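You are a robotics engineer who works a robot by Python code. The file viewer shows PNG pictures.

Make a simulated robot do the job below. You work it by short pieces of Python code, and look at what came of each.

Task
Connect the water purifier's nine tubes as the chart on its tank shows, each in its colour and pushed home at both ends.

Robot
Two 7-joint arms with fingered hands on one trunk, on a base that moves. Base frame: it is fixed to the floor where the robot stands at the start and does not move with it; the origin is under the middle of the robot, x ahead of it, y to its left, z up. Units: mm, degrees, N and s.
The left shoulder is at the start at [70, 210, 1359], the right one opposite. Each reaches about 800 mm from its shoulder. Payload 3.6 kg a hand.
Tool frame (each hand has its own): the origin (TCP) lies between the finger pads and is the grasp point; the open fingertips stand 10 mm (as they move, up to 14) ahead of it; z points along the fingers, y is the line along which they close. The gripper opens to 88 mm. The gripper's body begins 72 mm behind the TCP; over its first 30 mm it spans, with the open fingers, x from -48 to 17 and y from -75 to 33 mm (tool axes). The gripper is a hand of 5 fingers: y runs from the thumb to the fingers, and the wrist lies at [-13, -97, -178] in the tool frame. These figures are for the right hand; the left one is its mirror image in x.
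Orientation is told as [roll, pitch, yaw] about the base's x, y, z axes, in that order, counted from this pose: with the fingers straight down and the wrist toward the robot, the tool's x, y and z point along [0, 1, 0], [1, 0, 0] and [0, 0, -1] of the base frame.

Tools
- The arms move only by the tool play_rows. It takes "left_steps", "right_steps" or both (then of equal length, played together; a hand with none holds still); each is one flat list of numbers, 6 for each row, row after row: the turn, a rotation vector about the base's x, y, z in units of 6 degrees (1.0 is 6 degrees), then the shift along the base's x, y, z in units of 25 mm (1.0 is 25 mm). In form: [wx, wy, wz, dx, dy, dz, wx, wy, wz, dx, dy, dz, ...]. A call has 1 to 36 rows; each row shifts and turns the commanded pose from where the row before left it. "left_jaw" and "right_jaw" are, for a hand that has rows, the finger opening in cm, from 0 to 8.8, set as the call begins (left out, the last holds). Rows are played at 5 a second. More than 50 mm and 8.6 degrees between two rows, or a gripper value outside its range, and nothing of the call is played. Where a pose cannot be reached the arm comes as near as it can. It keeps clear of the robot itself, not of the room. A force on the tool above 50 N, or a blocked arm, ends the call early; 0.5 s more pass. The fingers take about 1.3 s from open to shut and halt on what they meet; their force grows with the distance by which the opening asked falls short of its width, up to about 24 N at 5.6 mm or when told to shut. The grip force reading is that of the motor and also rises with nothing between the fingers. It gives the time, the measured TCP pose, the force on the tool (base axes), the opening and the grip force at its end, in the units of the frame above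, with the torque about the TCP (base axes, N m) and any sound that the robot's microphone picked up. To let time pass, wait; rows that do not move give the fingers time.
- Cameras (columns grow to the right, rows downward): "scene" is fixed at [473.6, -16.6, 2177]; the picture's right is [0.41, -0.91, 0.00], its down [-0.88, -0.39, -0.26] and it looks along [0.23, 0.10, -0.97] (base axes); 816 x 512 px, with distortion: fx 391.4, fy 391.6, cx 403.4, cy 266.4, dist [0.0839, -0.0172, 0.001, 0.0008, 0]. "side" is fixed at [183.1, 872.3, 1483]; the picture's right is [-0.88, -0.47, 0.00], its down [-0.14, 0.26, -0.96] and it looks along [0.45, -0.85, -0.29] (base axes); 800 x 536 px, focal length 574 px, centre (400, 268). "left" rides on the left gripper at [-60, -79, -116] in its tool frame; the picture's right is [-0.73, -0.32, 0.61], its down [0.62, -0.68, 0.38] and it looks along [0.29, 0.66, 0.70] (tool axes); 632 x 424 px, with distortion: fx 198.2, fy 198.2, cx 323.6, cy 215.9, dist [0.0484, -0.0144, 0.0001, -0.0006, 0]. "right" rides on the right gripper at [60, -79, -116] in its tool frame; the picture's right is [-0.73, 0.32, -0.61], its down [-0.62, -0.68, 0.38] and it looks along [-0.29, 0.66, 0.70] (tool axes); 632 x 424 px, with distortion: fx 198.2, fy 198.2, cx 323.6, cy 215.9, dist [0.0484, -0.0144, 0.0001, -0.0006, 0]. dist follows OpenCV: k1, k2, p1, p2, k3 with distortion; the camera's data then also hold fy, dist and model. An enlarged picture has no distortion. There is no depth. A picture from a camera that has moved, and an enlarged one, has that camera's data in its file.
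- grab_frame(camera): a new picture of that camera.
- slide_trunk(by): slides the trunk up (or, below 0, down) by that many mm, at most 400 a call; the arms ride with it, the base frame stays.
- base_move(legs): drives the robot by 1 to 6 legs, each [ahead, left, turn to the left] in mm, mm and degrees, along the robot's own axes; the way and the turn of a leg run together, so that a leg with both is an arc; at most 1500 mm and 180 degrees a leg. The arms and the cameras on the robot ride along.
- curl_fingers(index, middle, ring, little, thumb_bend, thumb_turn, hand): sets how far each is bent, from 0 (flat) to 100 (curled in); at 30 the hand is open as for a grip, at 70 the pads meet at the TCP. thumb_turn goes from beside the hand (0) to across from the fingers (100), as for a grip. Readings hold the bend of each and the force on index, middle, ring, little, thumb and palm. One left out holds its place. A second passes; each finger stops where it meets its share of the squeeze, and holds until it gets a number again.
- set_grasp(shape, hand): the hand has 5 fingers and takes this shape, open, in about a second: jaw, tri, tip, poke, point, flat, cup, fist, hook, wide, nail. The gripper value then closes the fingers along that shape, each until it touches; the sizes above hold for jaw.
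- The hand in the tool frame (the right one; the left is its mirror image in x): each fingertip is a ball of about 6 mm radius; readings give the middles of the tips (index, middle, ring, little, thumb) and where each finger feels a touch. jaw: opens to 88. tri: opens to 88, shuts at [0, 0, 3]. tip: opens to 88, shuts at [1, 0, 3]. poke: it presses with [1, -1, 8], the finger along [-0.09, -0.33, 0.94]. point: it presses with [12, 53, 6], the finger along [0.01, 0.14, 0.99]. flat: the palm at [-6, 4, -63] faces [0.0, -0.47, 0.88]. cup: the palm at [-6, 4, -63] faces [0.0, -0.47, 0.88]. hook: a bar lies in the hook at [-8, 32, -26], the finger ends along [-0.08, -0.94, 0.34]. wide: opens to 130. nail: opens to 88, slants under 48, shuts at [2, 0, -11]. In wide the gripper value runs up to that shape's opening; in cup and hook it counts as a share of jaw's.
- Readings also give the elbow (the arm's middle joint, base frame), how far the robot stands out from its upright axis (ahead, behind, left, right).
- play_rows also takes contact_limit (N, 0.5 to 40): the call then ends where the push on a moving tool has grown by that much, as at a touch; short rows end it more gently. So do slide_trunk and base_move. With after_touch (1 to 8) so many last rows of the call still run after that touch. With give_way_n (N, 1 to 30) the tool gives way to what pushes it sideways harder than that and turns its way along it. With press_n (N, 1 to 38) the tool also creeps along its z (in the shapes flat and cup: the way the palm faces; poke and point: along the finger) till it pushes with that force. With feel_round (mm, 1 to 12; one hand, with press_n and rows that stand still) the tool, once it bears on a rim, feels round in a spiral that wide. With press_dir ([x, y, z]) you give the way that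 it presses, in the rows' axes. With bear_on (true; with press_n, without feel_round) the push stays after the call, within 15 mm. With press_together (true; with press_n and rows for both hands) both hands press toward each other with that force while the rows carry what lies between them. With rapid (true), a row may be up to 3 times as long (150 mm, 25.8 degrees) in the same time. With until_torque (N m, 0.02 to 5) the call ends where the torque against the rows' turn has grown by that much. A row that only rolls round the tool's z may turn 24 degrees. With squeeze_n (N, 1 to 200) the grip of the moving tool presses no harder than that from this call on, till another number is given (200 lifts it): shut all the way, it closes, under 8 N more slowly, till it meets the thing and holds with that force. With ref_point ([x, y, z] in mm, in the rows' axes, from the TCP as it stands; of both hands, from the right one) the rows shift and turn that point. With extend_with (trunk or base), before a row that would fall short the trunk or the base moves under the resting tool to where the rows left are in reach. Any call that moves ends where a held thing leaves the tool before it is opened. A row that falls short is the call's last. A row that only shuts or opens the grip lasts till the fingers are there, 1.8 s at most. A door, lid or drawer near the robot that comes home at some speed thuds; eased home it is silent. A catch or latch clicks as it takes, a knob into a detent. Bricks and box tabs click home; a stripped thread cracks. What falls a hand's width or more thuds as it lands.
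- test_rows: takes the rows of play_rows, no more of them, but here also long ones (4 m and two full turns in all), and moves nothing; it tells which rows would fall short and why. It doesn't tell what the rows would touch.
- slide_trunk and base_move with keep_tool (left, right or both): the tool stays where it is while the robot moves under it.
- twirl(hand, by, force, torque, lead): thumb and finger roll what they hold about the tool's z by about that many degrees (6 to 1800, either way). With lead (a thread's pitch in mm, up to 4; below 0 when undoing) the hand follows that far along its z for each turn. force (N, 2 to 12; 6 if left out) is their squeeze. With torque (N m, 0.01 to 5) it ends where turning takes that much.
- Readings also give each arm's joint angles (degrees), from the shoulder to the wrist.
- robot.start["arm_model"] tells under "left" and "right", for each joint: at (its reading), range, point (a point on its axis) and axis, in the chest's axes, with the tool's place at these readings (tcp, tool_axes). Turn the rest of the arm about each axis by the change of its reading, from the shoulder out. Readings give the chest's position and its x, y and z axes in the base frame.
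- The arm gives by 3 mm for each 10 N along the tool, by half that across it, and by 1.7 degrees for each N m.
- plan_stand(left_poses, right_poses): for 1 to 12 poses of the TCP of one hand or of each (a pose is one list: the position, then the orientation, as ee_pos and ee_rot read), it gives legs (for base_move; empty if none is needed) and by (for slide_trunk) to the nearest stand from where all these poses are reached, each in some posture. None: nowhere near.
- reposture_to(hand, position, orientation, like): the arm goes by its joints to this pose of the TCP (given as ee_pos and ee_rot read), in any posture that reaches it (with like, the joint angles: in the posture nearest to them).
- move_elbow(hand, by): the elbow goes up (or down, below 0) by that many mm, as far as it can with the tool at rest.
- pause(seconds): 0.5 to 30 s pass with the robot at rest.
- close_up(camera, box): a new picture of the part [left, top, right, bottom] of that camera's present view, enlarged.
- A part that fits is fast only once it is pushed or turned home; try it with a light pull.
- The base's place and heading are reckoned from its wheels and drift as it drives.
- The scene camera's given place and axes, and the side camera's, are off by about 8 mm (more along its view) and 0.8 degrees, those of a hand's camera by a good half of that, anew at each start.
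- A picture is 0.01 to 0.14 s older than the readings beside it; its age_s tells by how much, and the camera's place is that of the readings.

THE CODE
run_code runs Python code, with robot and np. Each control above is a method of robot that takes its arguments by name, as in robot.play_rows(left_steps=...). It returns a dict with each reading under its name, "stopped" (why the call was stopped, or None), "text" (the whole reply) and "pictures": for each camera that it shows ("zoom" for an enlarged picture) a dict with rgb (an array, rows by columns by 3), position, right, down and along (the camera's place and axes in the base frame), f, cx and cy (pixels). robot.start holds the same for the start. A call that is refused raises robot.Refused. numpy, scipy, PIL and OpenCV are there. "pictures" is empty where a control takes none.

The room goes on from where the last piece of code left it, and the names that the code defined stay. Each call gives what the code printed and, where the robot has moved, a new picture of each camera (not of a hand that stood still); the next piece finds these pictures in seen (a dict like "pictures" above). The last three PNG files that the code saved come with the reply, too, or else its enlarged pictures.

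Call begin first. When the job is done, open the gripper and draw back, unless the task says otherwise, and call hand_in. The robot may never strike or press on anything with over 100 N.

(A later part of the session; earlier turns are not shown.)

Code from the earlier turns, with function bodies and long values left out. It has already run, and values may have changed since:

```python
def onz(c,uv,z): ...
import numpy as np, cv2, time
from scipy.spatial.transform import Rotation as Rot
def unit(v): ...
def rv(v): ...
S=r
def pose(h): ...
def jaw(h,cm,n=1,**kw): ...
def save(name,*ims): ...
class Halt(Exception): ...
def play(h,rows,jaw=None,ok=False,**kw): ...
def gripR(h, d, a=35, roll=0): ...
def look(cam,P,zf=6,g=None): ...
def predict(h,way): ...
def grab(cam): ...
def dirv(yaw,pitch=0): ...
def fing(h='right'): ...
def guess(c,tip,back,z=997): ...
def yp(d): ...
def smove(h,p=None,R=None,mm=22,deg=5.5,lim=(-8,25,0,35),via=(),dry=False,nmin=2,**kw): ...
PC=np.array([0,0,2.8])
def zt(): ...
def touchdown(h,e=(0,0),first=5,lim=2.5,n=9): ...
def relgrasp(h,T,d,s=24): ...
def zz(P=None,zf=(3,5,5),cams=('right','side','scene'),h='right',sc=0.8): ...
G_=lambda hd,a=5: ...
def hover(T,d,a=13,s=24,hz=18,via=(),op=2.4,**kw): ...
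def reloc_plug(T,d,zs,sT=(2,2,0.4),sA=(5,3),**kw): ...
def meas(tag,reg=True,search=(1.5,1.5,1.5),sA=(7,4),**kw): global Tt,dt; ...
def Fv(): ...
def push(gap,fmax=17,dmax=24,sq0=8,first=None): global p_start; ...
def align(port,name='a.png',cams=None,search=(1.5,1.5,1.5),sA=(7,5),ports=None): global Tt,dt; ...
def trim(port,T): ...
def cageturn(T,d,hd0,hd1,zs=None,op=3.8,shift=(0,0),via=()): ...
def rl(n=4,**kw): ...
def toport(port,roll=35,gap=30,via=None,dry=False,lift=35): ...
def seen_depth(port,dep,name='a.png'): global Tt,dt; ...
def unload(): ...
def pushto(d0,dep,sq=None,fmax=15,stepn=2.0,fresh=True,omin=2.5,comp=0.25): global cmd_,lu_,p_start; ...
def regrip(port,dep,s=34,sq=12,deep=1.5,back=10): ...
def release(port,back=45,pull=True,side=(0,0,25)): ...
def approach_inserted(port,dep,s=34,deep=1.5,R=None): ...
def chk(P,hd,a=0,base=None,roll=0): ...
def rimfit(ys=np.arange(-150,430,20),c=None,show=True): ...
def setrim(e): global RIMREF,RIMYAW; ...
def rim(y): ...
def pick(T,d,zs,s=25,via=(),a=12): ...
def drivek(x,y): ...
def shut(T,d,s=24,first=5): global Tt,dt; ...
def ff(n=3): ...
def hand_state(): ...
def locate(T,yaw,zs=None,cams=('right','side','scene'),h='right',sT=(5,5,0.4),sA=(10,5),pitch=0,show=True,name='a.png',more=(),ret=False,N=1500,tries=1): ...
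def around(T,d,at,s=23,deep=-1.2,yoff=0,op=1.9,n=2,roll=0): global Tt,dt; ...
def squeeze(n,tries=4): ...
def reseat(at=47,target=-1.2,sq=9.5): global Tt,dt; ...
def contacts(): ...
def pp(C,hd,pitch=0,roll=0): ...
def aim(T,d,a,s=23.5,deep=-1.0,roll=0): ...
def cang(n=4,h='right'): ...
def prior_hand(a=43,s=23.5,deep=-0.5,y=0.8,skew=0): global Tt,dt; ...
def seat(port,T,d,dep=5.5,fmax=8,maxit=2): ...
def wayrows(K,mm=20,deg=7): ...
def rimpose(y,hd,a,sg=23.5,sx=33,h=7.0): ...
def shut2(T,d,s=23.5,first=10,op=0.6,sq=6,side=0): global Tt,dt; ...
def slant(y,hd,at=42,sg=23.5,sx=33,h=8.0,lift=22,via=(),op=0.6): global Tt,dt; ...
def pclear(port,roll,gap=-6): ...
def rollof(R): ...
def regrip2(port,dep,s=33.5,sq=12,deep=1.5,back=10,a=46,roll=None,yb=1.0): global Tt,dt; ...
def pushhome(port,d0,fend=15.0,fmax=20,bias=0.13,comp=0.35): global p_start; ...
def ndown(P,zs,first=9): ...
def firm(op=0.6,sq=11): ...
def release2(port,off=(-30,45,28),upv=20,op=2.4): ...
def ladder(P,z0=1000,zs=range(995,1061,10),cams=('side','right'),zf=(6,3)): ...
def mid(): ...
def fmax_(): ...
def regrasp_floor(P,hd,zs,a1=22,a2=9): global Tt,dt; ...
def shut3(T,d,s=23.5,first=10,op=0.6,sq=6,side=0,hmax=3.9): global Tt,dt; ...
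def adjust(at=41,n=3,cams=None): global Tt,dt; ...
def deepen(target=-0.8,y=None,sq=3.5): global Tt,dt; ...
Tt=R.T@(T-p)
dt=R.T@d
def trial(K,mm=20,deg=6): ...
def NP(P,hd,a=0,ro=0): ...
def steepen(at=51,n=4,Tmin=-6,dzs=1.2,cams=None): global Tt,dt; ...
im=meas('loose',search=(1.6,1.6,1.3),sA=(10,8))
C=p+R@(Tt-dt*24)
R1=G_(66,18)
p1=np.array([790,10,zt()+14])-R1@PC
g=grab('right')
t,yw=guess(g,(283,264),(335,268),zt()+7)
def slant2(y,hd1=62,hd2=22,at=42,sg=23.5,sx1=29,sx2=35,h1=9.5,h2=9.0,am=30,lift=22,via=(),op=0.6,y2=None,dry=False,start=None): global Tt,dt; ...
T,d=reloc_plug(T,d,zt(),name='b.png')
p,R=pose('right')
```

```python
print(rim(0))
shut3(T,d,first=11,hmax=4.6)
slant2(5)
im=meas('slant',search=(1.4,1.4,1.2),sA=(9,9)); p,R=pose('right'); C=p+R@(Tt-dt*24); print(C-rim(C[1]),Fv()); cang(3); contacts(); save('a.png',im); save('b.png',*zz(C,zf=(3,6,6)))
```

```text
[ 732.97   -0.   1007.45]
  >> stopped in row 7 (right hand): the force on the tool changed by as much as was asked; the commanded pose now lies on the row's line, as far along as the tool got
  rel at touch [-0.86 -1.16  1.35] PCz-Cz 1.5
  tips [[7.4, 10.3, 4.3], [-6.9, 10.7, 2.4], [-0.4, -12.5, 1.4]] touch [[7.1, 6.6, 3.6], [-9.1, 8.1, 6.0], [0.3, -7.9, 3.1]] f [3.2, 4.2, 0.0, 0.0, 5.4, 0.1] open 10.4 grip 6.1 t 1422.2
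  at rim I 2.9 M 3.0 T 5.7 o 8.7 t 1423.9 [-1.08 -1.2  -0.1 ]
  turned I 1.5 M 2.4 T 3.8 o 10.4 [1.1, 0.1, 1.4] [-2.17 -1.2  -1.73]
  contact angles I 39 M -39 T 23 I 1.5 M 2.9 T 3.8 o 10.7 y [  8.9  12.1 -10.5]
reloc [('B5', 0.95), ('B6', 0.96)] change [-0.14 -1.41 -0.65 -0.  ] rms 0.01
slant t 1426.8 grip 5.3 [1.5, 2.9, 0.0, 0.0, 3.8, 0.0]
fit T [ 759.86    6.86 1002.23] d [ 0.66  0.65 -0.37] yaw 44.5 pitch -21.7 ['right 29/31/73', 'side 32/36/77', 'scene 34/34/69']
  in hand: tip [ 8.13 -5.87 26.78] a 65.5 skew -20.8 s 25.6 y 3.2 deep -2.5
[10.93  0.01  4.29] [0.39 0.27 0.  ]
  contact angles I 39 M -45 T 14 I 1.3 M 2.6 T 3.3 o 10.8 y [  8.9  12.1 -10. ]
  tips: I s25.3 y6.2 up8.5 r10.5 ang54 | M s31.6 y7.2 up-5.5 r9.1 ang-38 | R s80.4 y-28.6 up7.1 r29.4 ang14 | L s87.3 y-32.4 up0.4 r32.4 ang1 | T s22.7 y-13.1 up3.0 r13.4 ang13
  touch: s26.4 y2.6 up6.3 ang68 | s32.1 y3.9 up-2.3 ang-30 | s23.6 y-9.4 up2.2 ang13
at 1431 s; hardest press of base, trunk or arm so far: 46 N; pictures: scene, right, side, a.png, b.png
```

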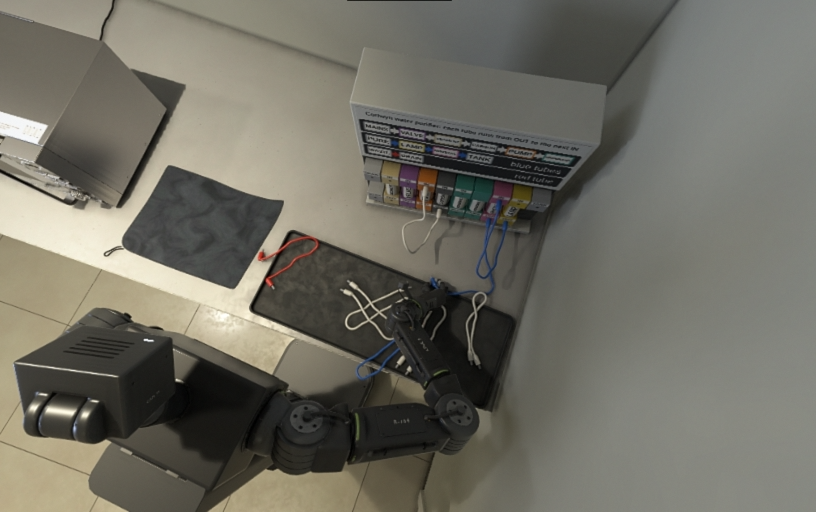

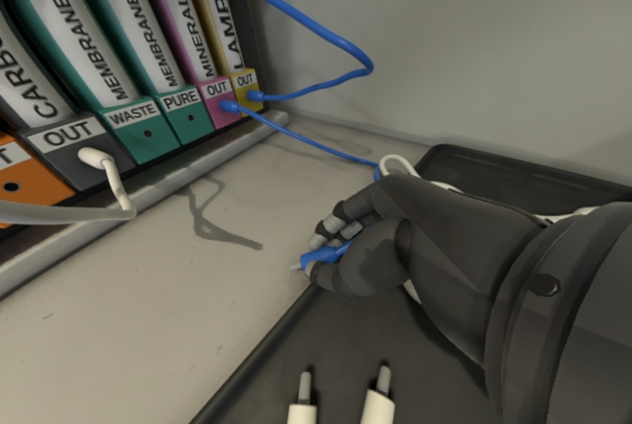

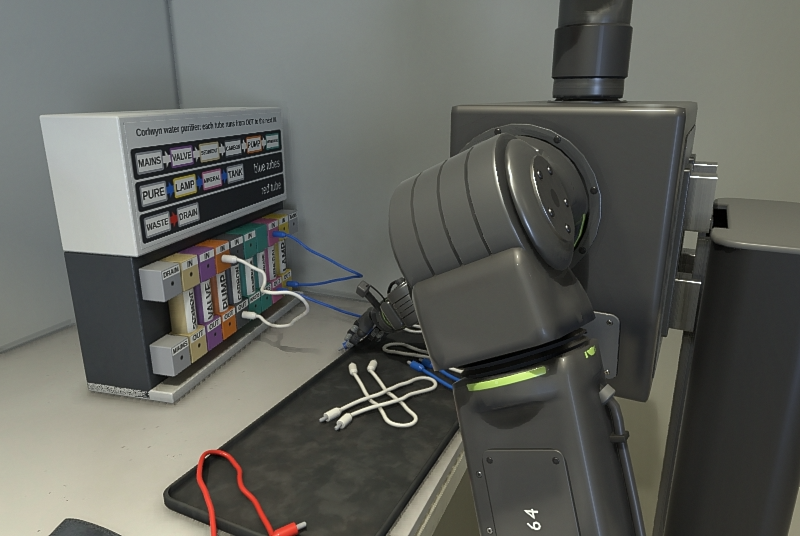

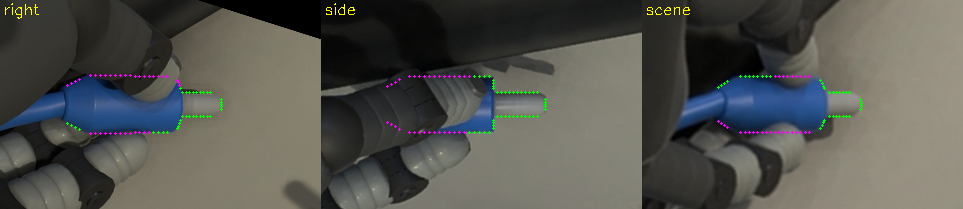

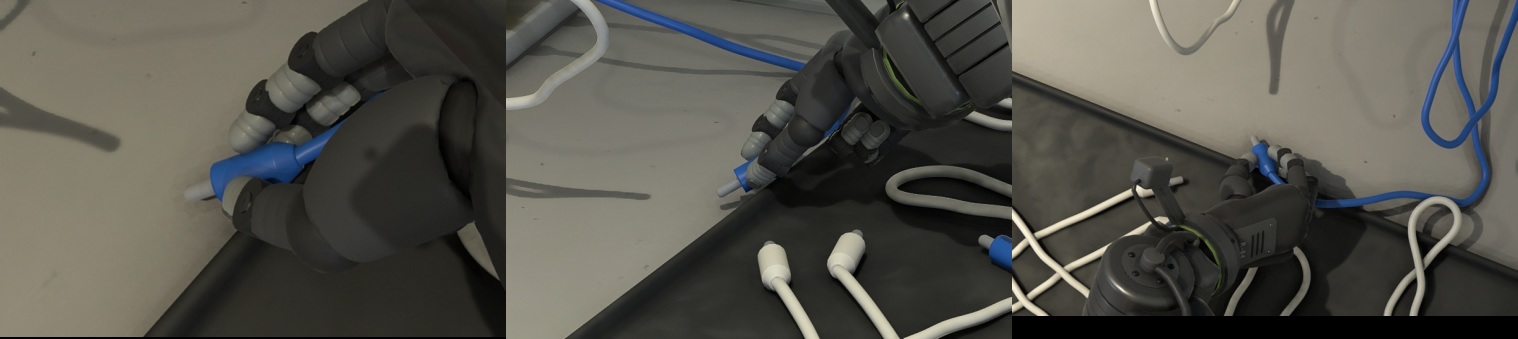

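```python
play('right',[[0,0,0,0,0,1/25]]+[[0]*6]*3,0.6,squeeze_n=9); cang(3)
play('right',[[0,0,0,0,0,4/25]]*2+[[0]*6]); cang(3)
im=meas('firm',search=(1.3,1.3,1.2),sA=(9,9)); cang(3); contacts(); save('a.png',im)
for ro in (0,15,30): print(ro,pclear(('T',9),ro)); 
```

```text
contact angles I 68 M -24 T 6 I 2.8 M 4.9 T 7.2 o 9.0 y [ 7.1 11.8 -9.7]
  contact angles I 64 M -4 T 22 I 1.8 M 5.2 T 6.6 o 9.0 y [ 6.1 13.3 -7.9]
reloc [('B3', 0.98), ('B5', 0.95), ('B6', 0.96)] change [-0.9  -0.15  0.67  0.01] rms 0.01
firm t 1438.6 grip 8.8 [1.8, 5.2, 0.1, 0.0, 6.6, 0.0]
fit T [ 760.11    5.85 1005.14] d [ 0.66  0.56 -0.5 ] yaw 40.4 pitch -30.2 ['right 32/32/69', 'side 48/50/75', 'scene 23/29/67']
  in hand: tip [ 1.97 -5.02 29.38] a 73.7 skew -15.7 s 26.4 y 2.2 deep -5.6
  contact angles I 56 M 12 T 54 I 0.1 M 2.0 T 1.5 o 3.6 y [ 7.7 11.5 -8.7]
  tips: I s26.6 y5.7 up12.3 r13.6 ang65 | M s31.2 y8.4 up-1.4 r8.5 ang-10 | R s76.8 y-22.7 up-1.3 r22.7 ang-3 | L s83.4 y-25.8 up-7.3 r26.8 ang-16 | T s23.6 y-10.5 up5.9 r12.0 ang30
  touch: s30.6 y4.0 up-2.5 ang-32 | s21.6 y-8.4 up1.3 ang9
0 [174.45 184.01  10.58  51.03]
15 [172.23 205.88  10.58  43.84]
30 [171.31 224.37  10.58  36.42]
at 1443 s; hardest press of base, trunk or arm so far: 46 N; pictures: scene, right, side, a.png
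```

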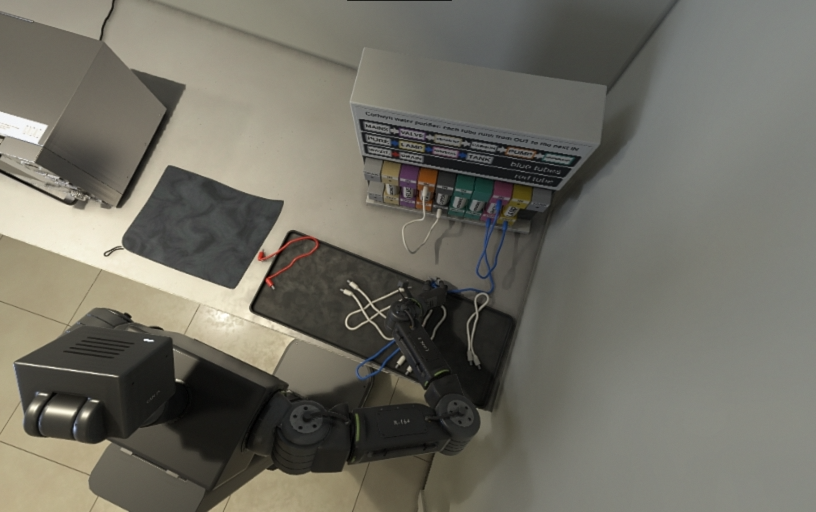

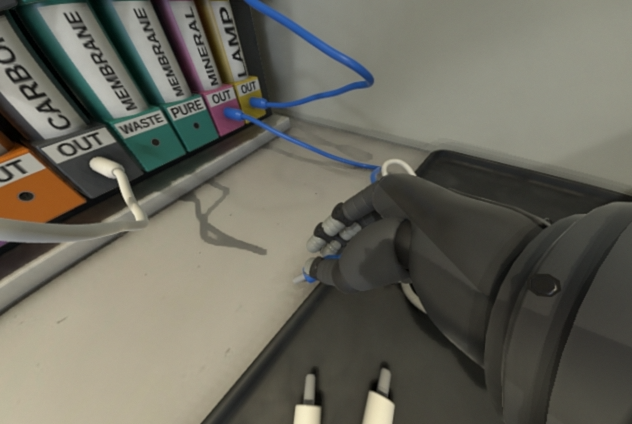

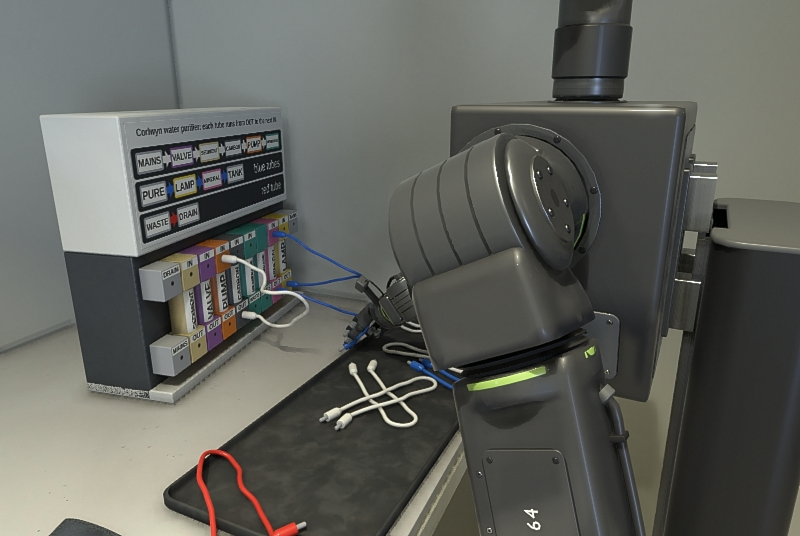

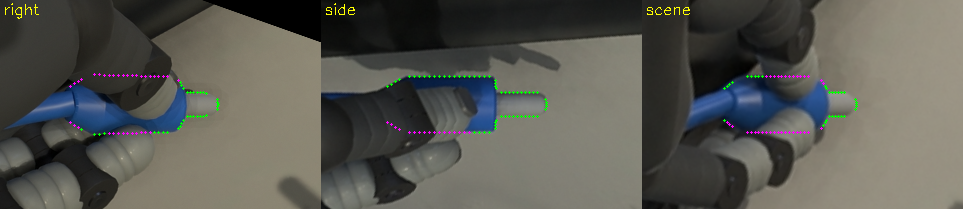

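```python
fing()
play('right',[[0,0,0,0,0,-4/25]]*2+[[0]*6]); fing(); print(Fv())
play('right',[[0]*6]*4,2.2); fing(); rl()
save('a.png',*zz([748,-3,1005],zf=(3,6,6)))
```

```text
tips [[7.0, 7.7, 2.8], [-7.2, 11.5, 3.1], [0.5, -8.7, 3.2]] touch [[-8.4, 7.1, 2.8], [-3.3, -7.2, 6.9]] f [0.1, 2.0, 0.0, 0.0, 1.5, 0.0] open 3.6 grip 0.1 t 1442.6
  tips [[7.0, 7.7, 2.8], [-7.2, 11.5, 3.1], [4.3, -9.4, 2.8]] touch [[-6.3, 8.1, 2.2], [0.5, -7.0, 5.0]] f [0.0, 2.0, 0.0, 0.1, 4.4, 0.1] open 3.7 grip 0.8 t 1443.5
[ 2.99 -0.85  4.6 ]
  tips [[7.3, 16.5, 3.0], [-7.5, 17.5, 3.9], [0.5, -17.7, 3.1]] touch [[0.5, -13.7, 8.3]] f [0.0, 0.0, 0.1, 0.0, 0.3, 0.0] open 21.7 grip 0.0 t 1446.5
reloc [('B3', 0.97), ('B5', 0.95), ('B6', 0.95)] change [-0.09  0.73 -0.5   0.03] rms 0.03
at 1446 s; hardest press of base, trunk or arm so far: 46 N; pictures: scene, right, side, a.png
```

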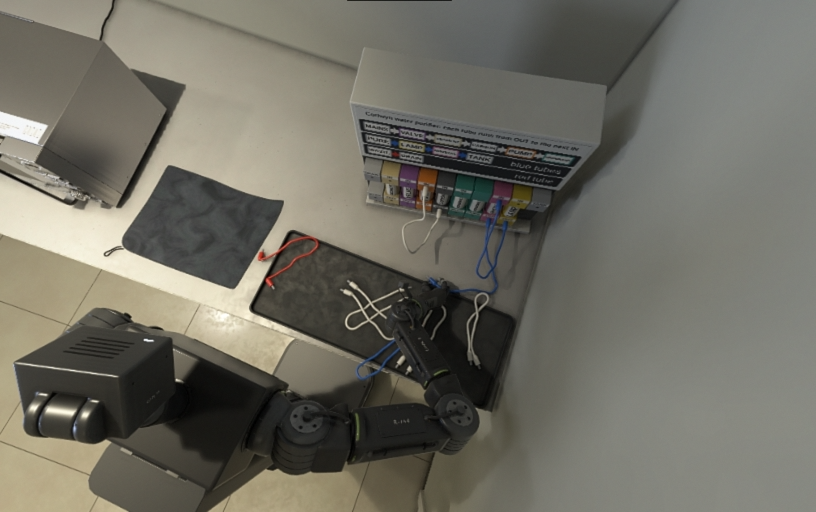

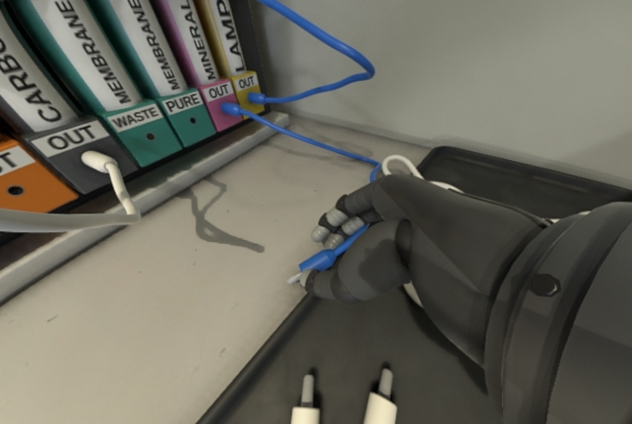

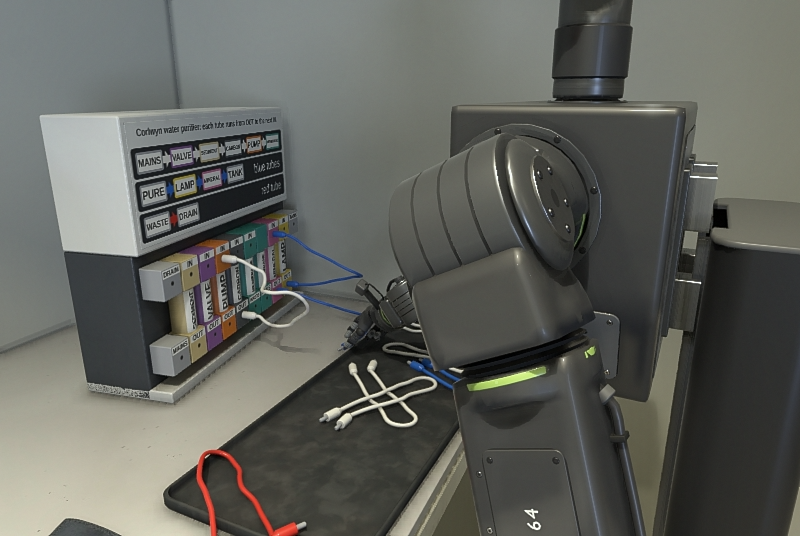

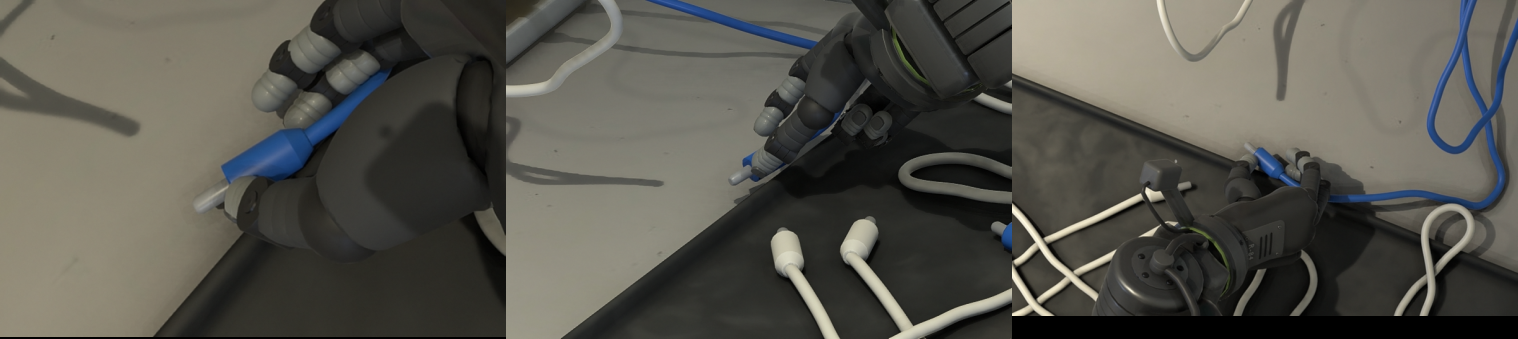

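```python
gs=look('scene',[748,-3,1005],6); gr=look('right',[748,-3,1005],3); gd=look('side',[748,-3,1005],6)
def tri3(obs):
    A=np.zeros((3,3)); b=np.zeros(3)
    for c,uv in obs:
        o=np.array(c['position']); v=unit(onz(c,uv,900)-o); M=np.eye(3)-np.outer(v,v); A+=M; b+=M@o
    return np.linalg.solve(A,b)
k=1/0.8
tp=tri3([(gr,(198*k,208*k)),(gd,((731-506)*800/506,181*800/506)),(gs,((1245-1012)*816/506,144*816/506))])
rt=tri3([(gr,(308*k,135*k)),(gs,((1284-1012)*816/506,178*816/506))]); print(tp,rt,np.linalg.norm(tp-rt),yp(unit(tp-rt)))
p,R=pose('right'); Tt=R.T@(tp-p); dt=R.T@unit(tp-rt)
im=meas('rest',search=(1.3,1.3,1.2),sA=(6,6)); p,R=pose('right'); C=p+R@(Tt-dt*24); print(C-rim(C[1])); contacts(); save('a.png',im)
```

```text
[ 751.57   18.09 1006.28] [ 737.71  -21.68 1012.99] 42.64433629404939 (70.7788740935248, -9.046736924591306)
reloc [('B3', 0.98), ('B5', 0.94), ('B6', 0.95)] change [-0.16 -0.03  0.04  0.02] rms 0.03
rest t 1446.5 grip 0.0 [0.0, 0.0, 0.1, 0.0, 0.3, 0.0]
fit T [ 752.25   17.72 1005.6 ] d [ 0.36  0.91 -0.22] yaw 68.5 pitch -12.6 ['right 39/44/77', 'side 43/51/77', 'scene 53/57/73']
  in hand: tip [  4.77 -20.83  22.92] a 60.1 skew -44.9 s 28.7 y -0.5 deep -5.9
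[11.64  0.    3.83]
  tips: I s37.7 y15.1 up12.1 r19.4 ang39 | M s43.1 y11.2 up-1.1 r11.2 ang-6 | R s62.8 y-40.3 up12.5 r42.2 ang17 | L s68.3 y-48.5 up7.0 r49.0 ang8 | T s15.9 y-11.4 up6.2 r13.0 ang28
  touch: s15.5 y-5.4 up3.6 ang34
at 1446 s; hardest press of base, trunk or arm so far: 46 N; pictures: a.png
```

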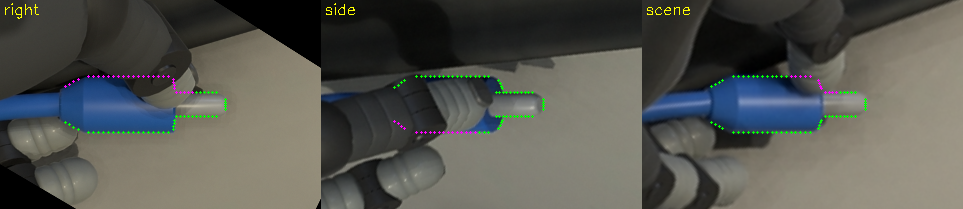

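```python
p,R=pose('right'); T=p+R@Tt; d=R@dt; th=np.array(S['right_fingertips'][4]); TH=p+R@th
d1=dirv(58,-12.6); R1=gripR('right',d1,44,12)
lf=unit(np.cross([0,0,1],d)); upv=np.cross(d,lf)
TH1=T-d*21+lf*11.0+upv*4.5; print(TH,TH1,TH1-rim(TH1[1]))
p1=TH1-R1@th
Rm=rv(Rot.from_matrix(R1@R.T).as_rotvec()*0.5)@R; pm=(TH+TH1)/2-Rm@th+[0,0,0.5]
smove('right',p1,R1,via=[(pm,Rm)],mm=8,deg=5,contact_limit=3.5,ok=True); fing(); print(Fv())
p,R=pose('right'); Tt=R.T@(T-p); dt=R.T@d
im=meas('rest',search=(1.5,1.5,1.2),sA=(9,8)); p,R=pose('right'); C=p+R@(Tt-dt*24); print(C-rim(C[1])); contacts(); save('a.png',im); save('b.png',*zz(C,zf=(3,6,6)))
```

```text
[ 738.21    8.62 1017.46] [ 734.86    3.6  1014.57] [3.06 0.   7.56]
  >> stopped in row 10 (right hand): the force on the tool changed by as much as was asked; the commanded pose now lies on the row's line, as far along as the tool got
  off target by 2.2 mm 7.5 deg [-1.27  1.8   0.27]
  tips [[7.3, 16.5, 3.0], [-7.6, 19.1, 2.6], [1.3, -15.7, 2.1]] touch [[-3.4, -17.6, 9.8]] f [0.1, 0.2, 0.0, 0.1, 4.7, 0.0] open 22.4 grip 0.1 t 1448.9
[ 3.99 -0.46  3.7 ]
reloc [('B3', 0.97), ('B2', 0.94), ('B5', 0.94), ('B6', 0.94)] change [ 0.66 -0.01 -0.94 -0.02] rms 0.02
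rest t 1448.9 grip 0.1 [0.1, 0.2, 0.0, 0.1, 4.7, 0.0]
fit T [ 745.29   21.31 1001.72] d [-0.14  0.98 -0.16] yaw 98.1 pitch -9.5 ['right 45/48/77', 'side 55/55/69', 'scene 31/37/75']
  in hand: tip [  8.55 -17.51  23.08] a 56.1 skew -45.4 s 27.6 y 2.2 deep -4.2
[16.06  0.   -0.4 ]
  tips: I s36.4 y11.5 up10.2 r15.4 ang41 | M s44.3 y7.2 up-2.0 r7.5 ang-15 | R s61.0 y-44.0 up14.4 r46.3 ang18 | L s66.7 y-52.5 up9.7 r53.4 ang10 | T s16.4 y-14.0 up5.7 r15.1 ang22
  touch: s12.4 y-12.7 up-2.5 ang-11
at 1449 s; hardest press of base, trunk or arm so far: 46 N; pictures: scene, right, side, a.png, b.png
```

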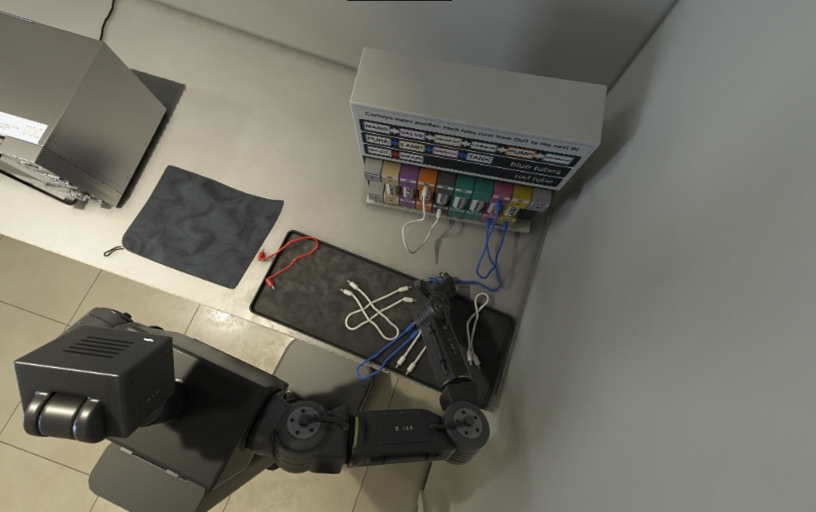

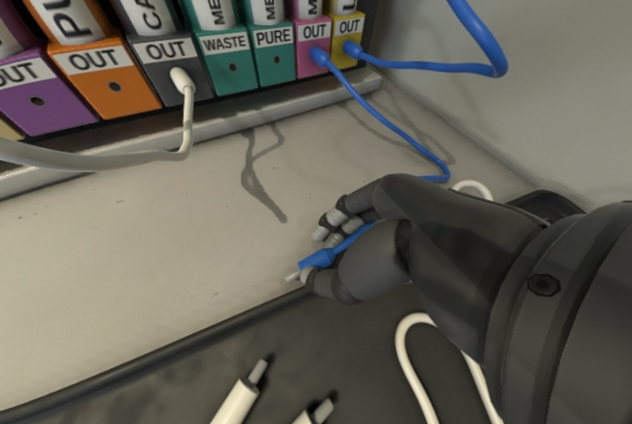

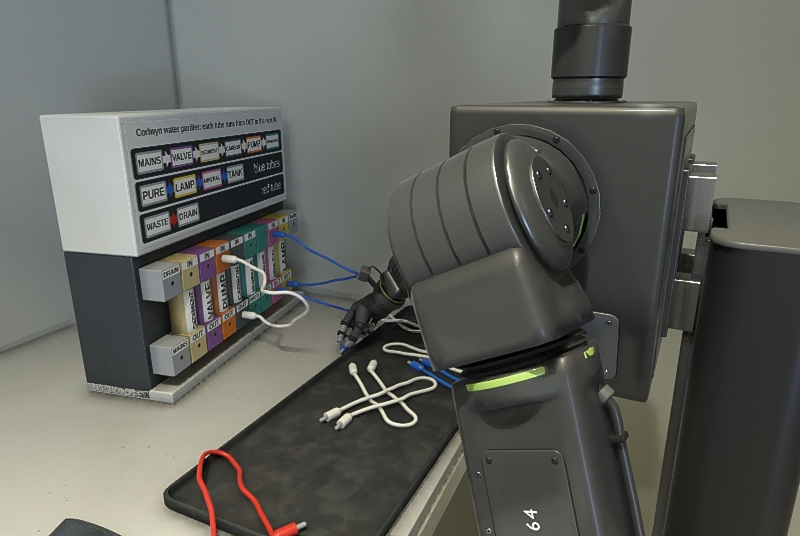

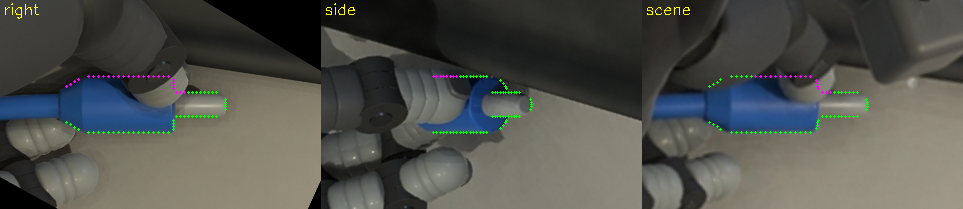

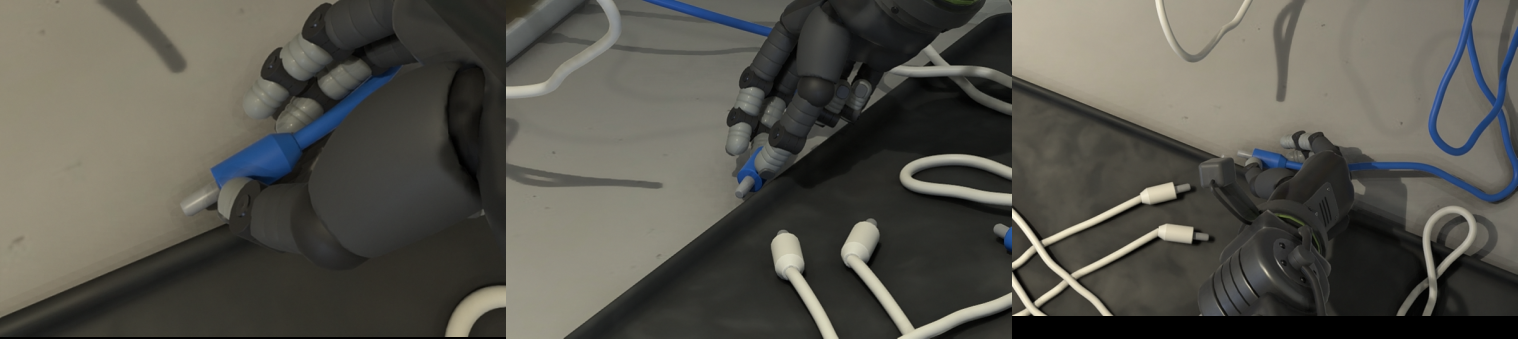

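```python
p,R=pose('right'); R1=G_(62,22); p1=np.array([792,12,zt()+17])-R1@PC
smove('right',p1,R1,via=[(p+[3,0,3],R),(np.r_[p1[:2],p[2]+2],G_(58,28))],mm=14); fing()
touchdown('right',(0,0),first=3,lim=2.0,n=5); fing()
play('right',[[0,0,0,0,0,1/25]]+[[0]*6]*4,3.2); fing()
play('right',[[0,0,0,0,0,6/25]]*4+[[0]*6]*2); rl()
save('a.png',*zz([790,15,996],zf=(3,6,6)))
```

```text
tips [[7.3, 16.5, 3.0], [-8.1, 16.8, 3.1], [-0.2, -18.6, 2.0]] touch [] f [0.1, 0.0, 0.0, 0.0, 0.0, 0.0] open 22.5 grip 0.0 t 1451.0
  >> stopped in row 5 (right hand): the force on the tool changed by as much as was asked; the commanded pose now lies on the row's line, as far along as the tool got
  tips [[7.3, 16.5, 3.0], [-7.4, 16.5, 2.8], [-0.2, -18.6, 2.0]] touch [] f [0.2, 0.1, 0.1, 0.0, 0.0, 0.0] open 22.5 grip 0.1 t 1452.6
  tips [[6.8, 22.2, 2.5], [-7.0, 22.0, 3.4], [-0.8, -22.6, 2.7]] touch [] f [0.0, 0.0, 0.0, 0.1, 0.0, 0.0] open 31.5 grip 0.1 t 1454.0
reloc [('B3', 0.98), ('B2', 0.96), ('B5', 0.95)] change [-0.59  0.72  0.92  0.06] rms 0.05
at 1455 s; hardest press of base, trunk or arm so far: 46 N; pictures: scene, right, side, a.png
```

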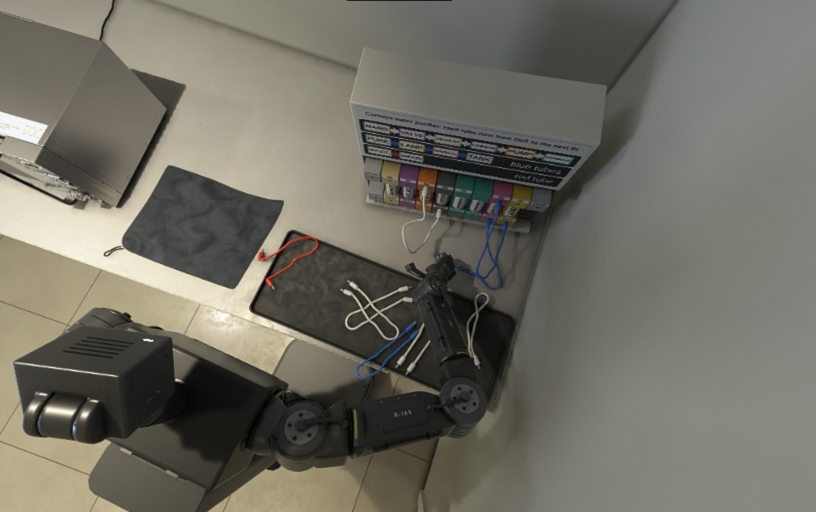

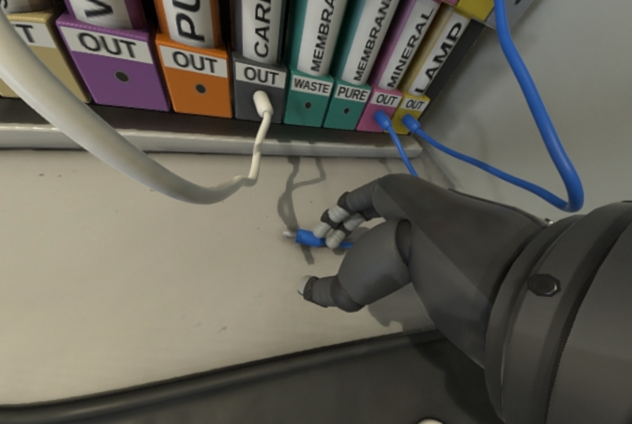

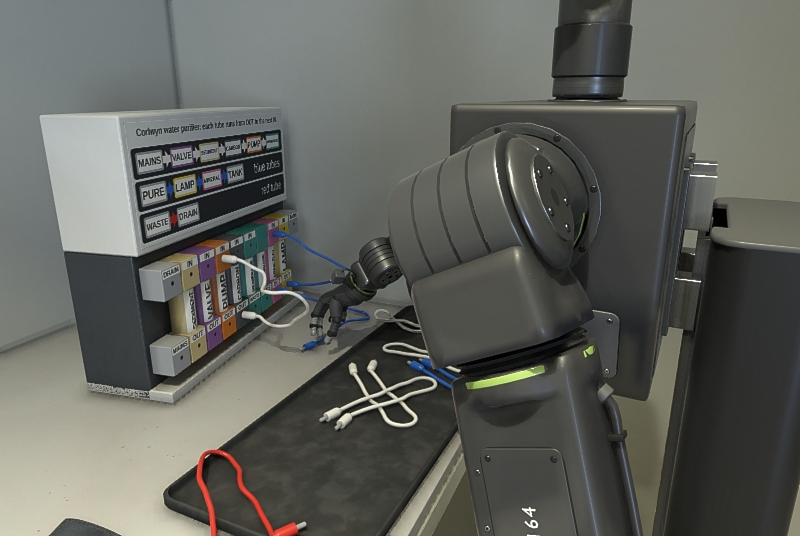

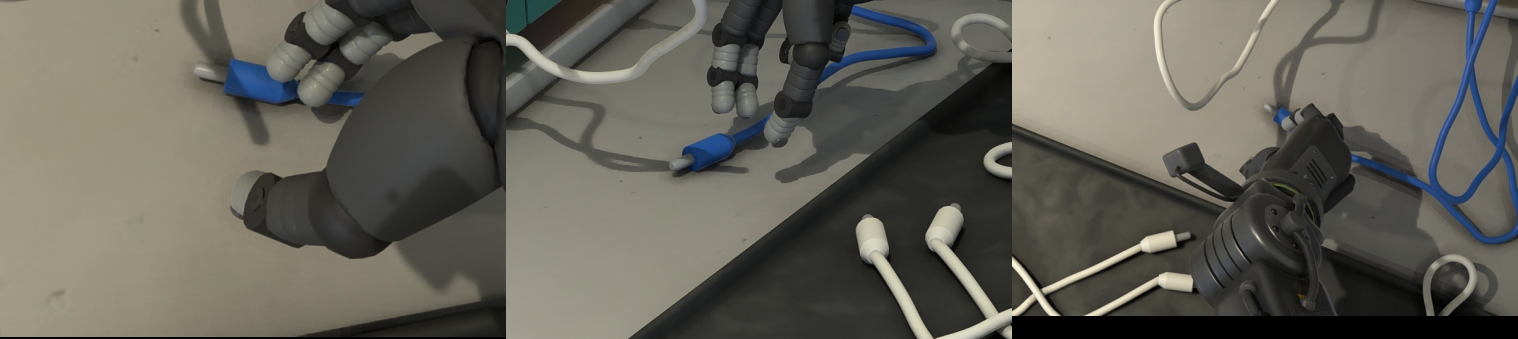

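```python
g=grab('right'); t,yw=guess(g,(282,233),(325,241),zt()+7); print(t,yw)
T,d=locate(t,yw,zt(),sT=(3,3,0.4),sA=(8,2),N=6000,name='b.png')
jaw('right',2.0,2)
hover(T,d,a=11,s=23.5,hz=17,op=2.0); rl(); T,d=reloc_plug(T,d,zt(),name='b.png'); print(relgrasp('right',T,d,23.5))
```

```text
[831.3   34.88 995.88] 79.54677865080028
fit T [831.96  33.89 996.15] d [0.21 0.98 0.01] yaw 77.7 pitch 0.6 ['right 67/67/77', 'side 67/72/77', 'scene 37/42/75']
reloc [('B3', 0.98), ('B2', 0.94), ('B5', 0.94), ('B6', 0.95)] change [-0.75 -1.62  1.34  0.08] rms 0.05
fit T [831.37  32.19 997.56] d [0.21 0.98 0.01] yaw 77.6 pitch 0.6 ['right 54/54/77', 'side 65/69/77', 'scene 13/17/75']
[-4.07 -0.12 16.99]
at 1459 s; hardest press of base, trunk or arm so far: 46 N; pictures: scene, right, side, b.png
```

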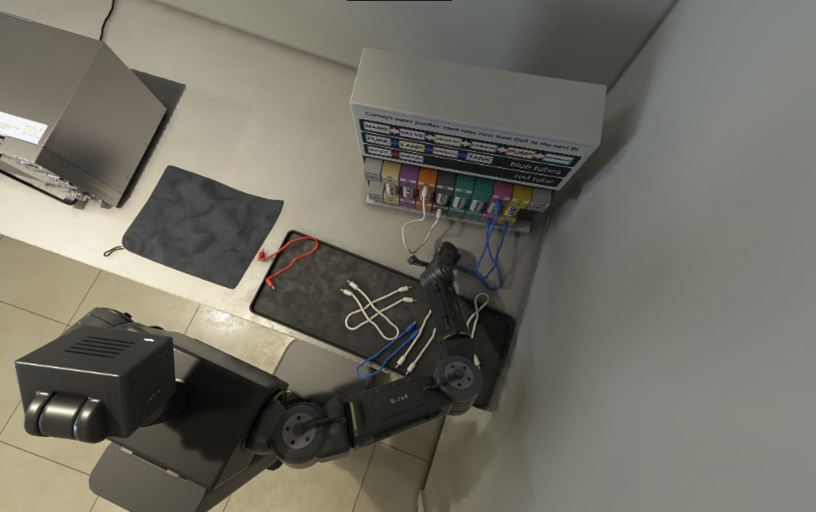

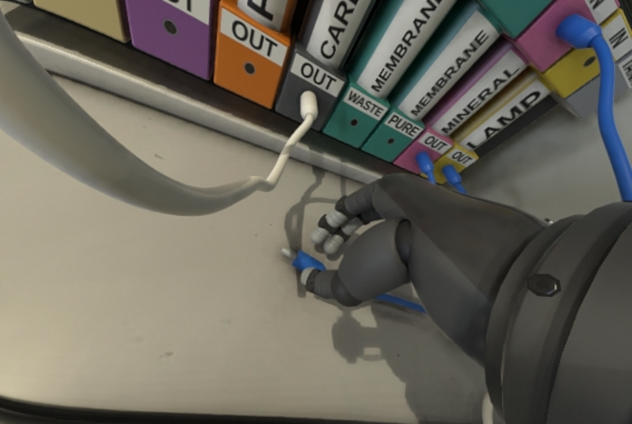

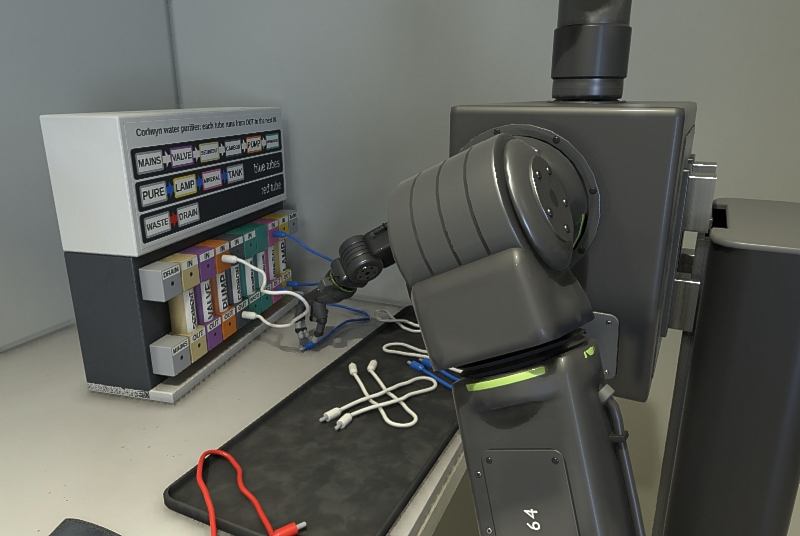

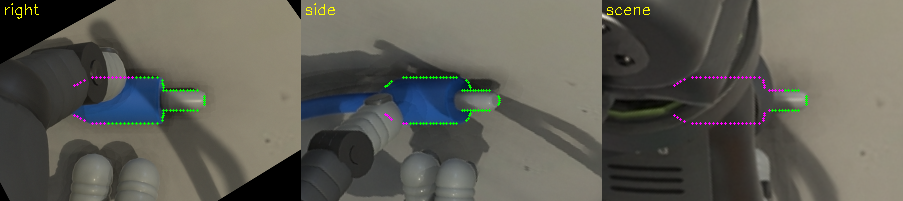

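```python
shut3(T,d,first=11,hmax=4.6)
h=1016.4-rim(5)[2]; print(h)
slant(5,60,h=h,sx=32)
p,R=pose('right'); print('PC',p+R@PC,Fv())
play('right',[[0,0,0,0,0,2/25],[0,0,0,0,0,3/25],[0]*6]); A=cang(5); print(Fv())
```

```text
>> stopped in row 7 (right hand): the force on the tool changed by as much as was asked; the commanded pose now lies on the row's line, as far along as the tool got
  rel at touch [ 0.34 -0.51  1.11] PCz-Cz 1.0
  tips [[6.3, 10.5, 3.9], [-7.5, 10.8, 2.3], [0.6, -12.0, 1.9]] touch [[6.8, 6.4, 4.5], [-8.2, 6.9, 6.6], [0.7, -8.3, 3.2]] f [3.5, 6.3, 0.0, 0.0, 5.6, 0.2] open 10.8 grip 6.0 t 1463.5
8.07459831911899
  at rim I 2.2 M 2.7 T 4.4 o 10.9 t 1465.5 [-0.17  0.27 -0.46]
  turned I 2.6 M 1.9 T 4.2 o 9.2 [1.2, 0.9, 2.1] [-0.89  1.76 -2.08]
  contact angles I 22 M -18 T 12 I 1.8 M 1.3 T 3.3 o 10.8 y [  9.3  11.5 -13.2]
PC [ 734.42   13.23 1014.32] [0.06 0.3  0.83]
  contact angles I 23 M -28 T 13 I 1.7 M 1.9 T 3.2 o 10.8 y [  9.3  11.5 -13.2]
[ 0.25 -0.25 -0.11]
at 1471 s; hardest press of base, trunk or arm so far: 46 N; pictures: scene, right, side
```

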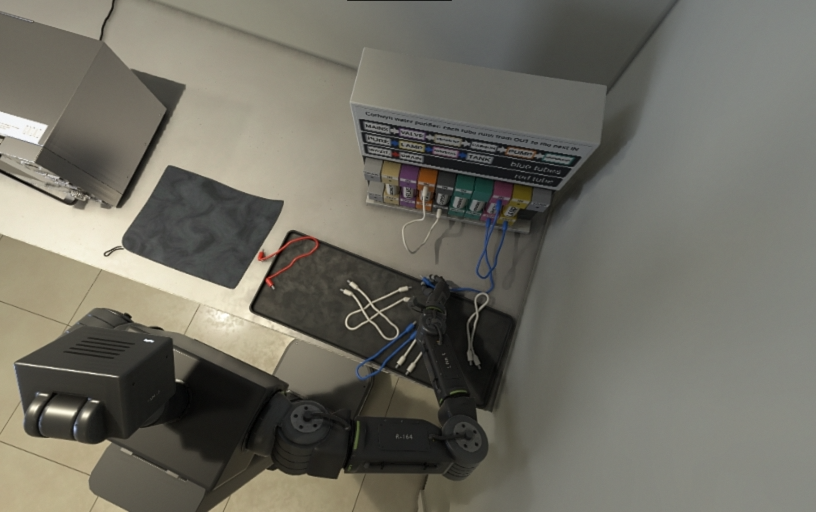

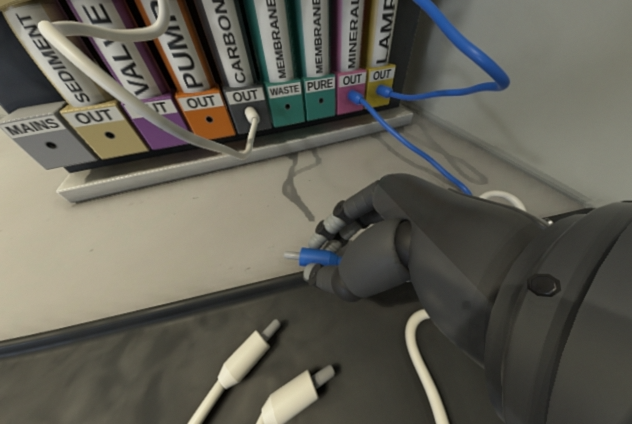

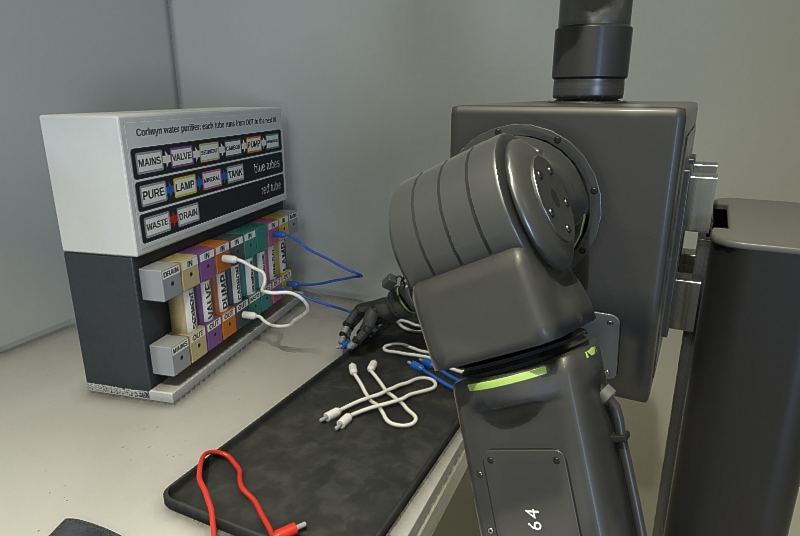

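```python
im0=meas('air',search=(1.3,1.3,1.2),sA=(8,7)); cang(3)
p,R=pose('right'); smove('right',*pp((775,-15,1055),52,8),via=[(p+[0,0,12],R)],mm=18); cang(4)
im=meas('air',search=(1.3,1.3,1.2),sA=(8,7)); cang(2); save('a.png',np.vstack([im0,im]))
```

```text
reloc [('B3', 0.99), ('B1', 0.98), ('B5', 0.96)] change [ 0.82  1.98 -1.16 -0.08] rms 0.06
air t 1471.1 grip 3.7 [1.7, 1.9, 0.0, 0.1, 3.2, 0.0]
fit T [ 743.46   37.57 1020.09] d [0.32 0.95 0.04] yaw 71.3 pitch 2.1 ['right 33/44/75', 'side 54/61/77', 'scene 54/55/77']
  in hand: tip [18.91 -5.35 19.5 ] a 40.0 skew -11.2 s 25.8 y -0.3 deep -0.7
  contact angles I 27 M -30 T 13 I 1.7 M 1.7 T 3.1 o 10.8 y [  9.3  11.5 -13.2]
  contact angles I 30 M -32 T 17 I 1.5 M 2.2 T 3.0 o 10.8 y [  9.3  11.5 -13.2]
reloc [('T4', 0.84), ('T5', 0.92), ('B3', 0.98), ('B5', 0.95)] change [-0.68 -0.64 -1.06  0.  ] rms 0.07
air t 1482.7 grip 3.3 [1.5, 2.2, 0.0, 0.0, 3.0, 0.0]
fit T [ 788.01    4.19 1054.74] d [0.57 0.82 0.1 ] yaw 55.1 pitch 5.4 ['right 42/42/75', 'side 47/48/77', 'scene 41/45/77']
  in hand: tip [15.36 -5.63 21.71] a 42.3 skew -14.3 s 24.7 y 0.5 deep -3.6
  contact angles I 40 M -28 T 19 I 1.3 M 2.5 T 2.9 o 10.8 y [  8.   11.2 -13.2]
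at 1487 s; hardest press of base, trunk or arm so far: 46 N; pictures: scene, right, side, a.png
```

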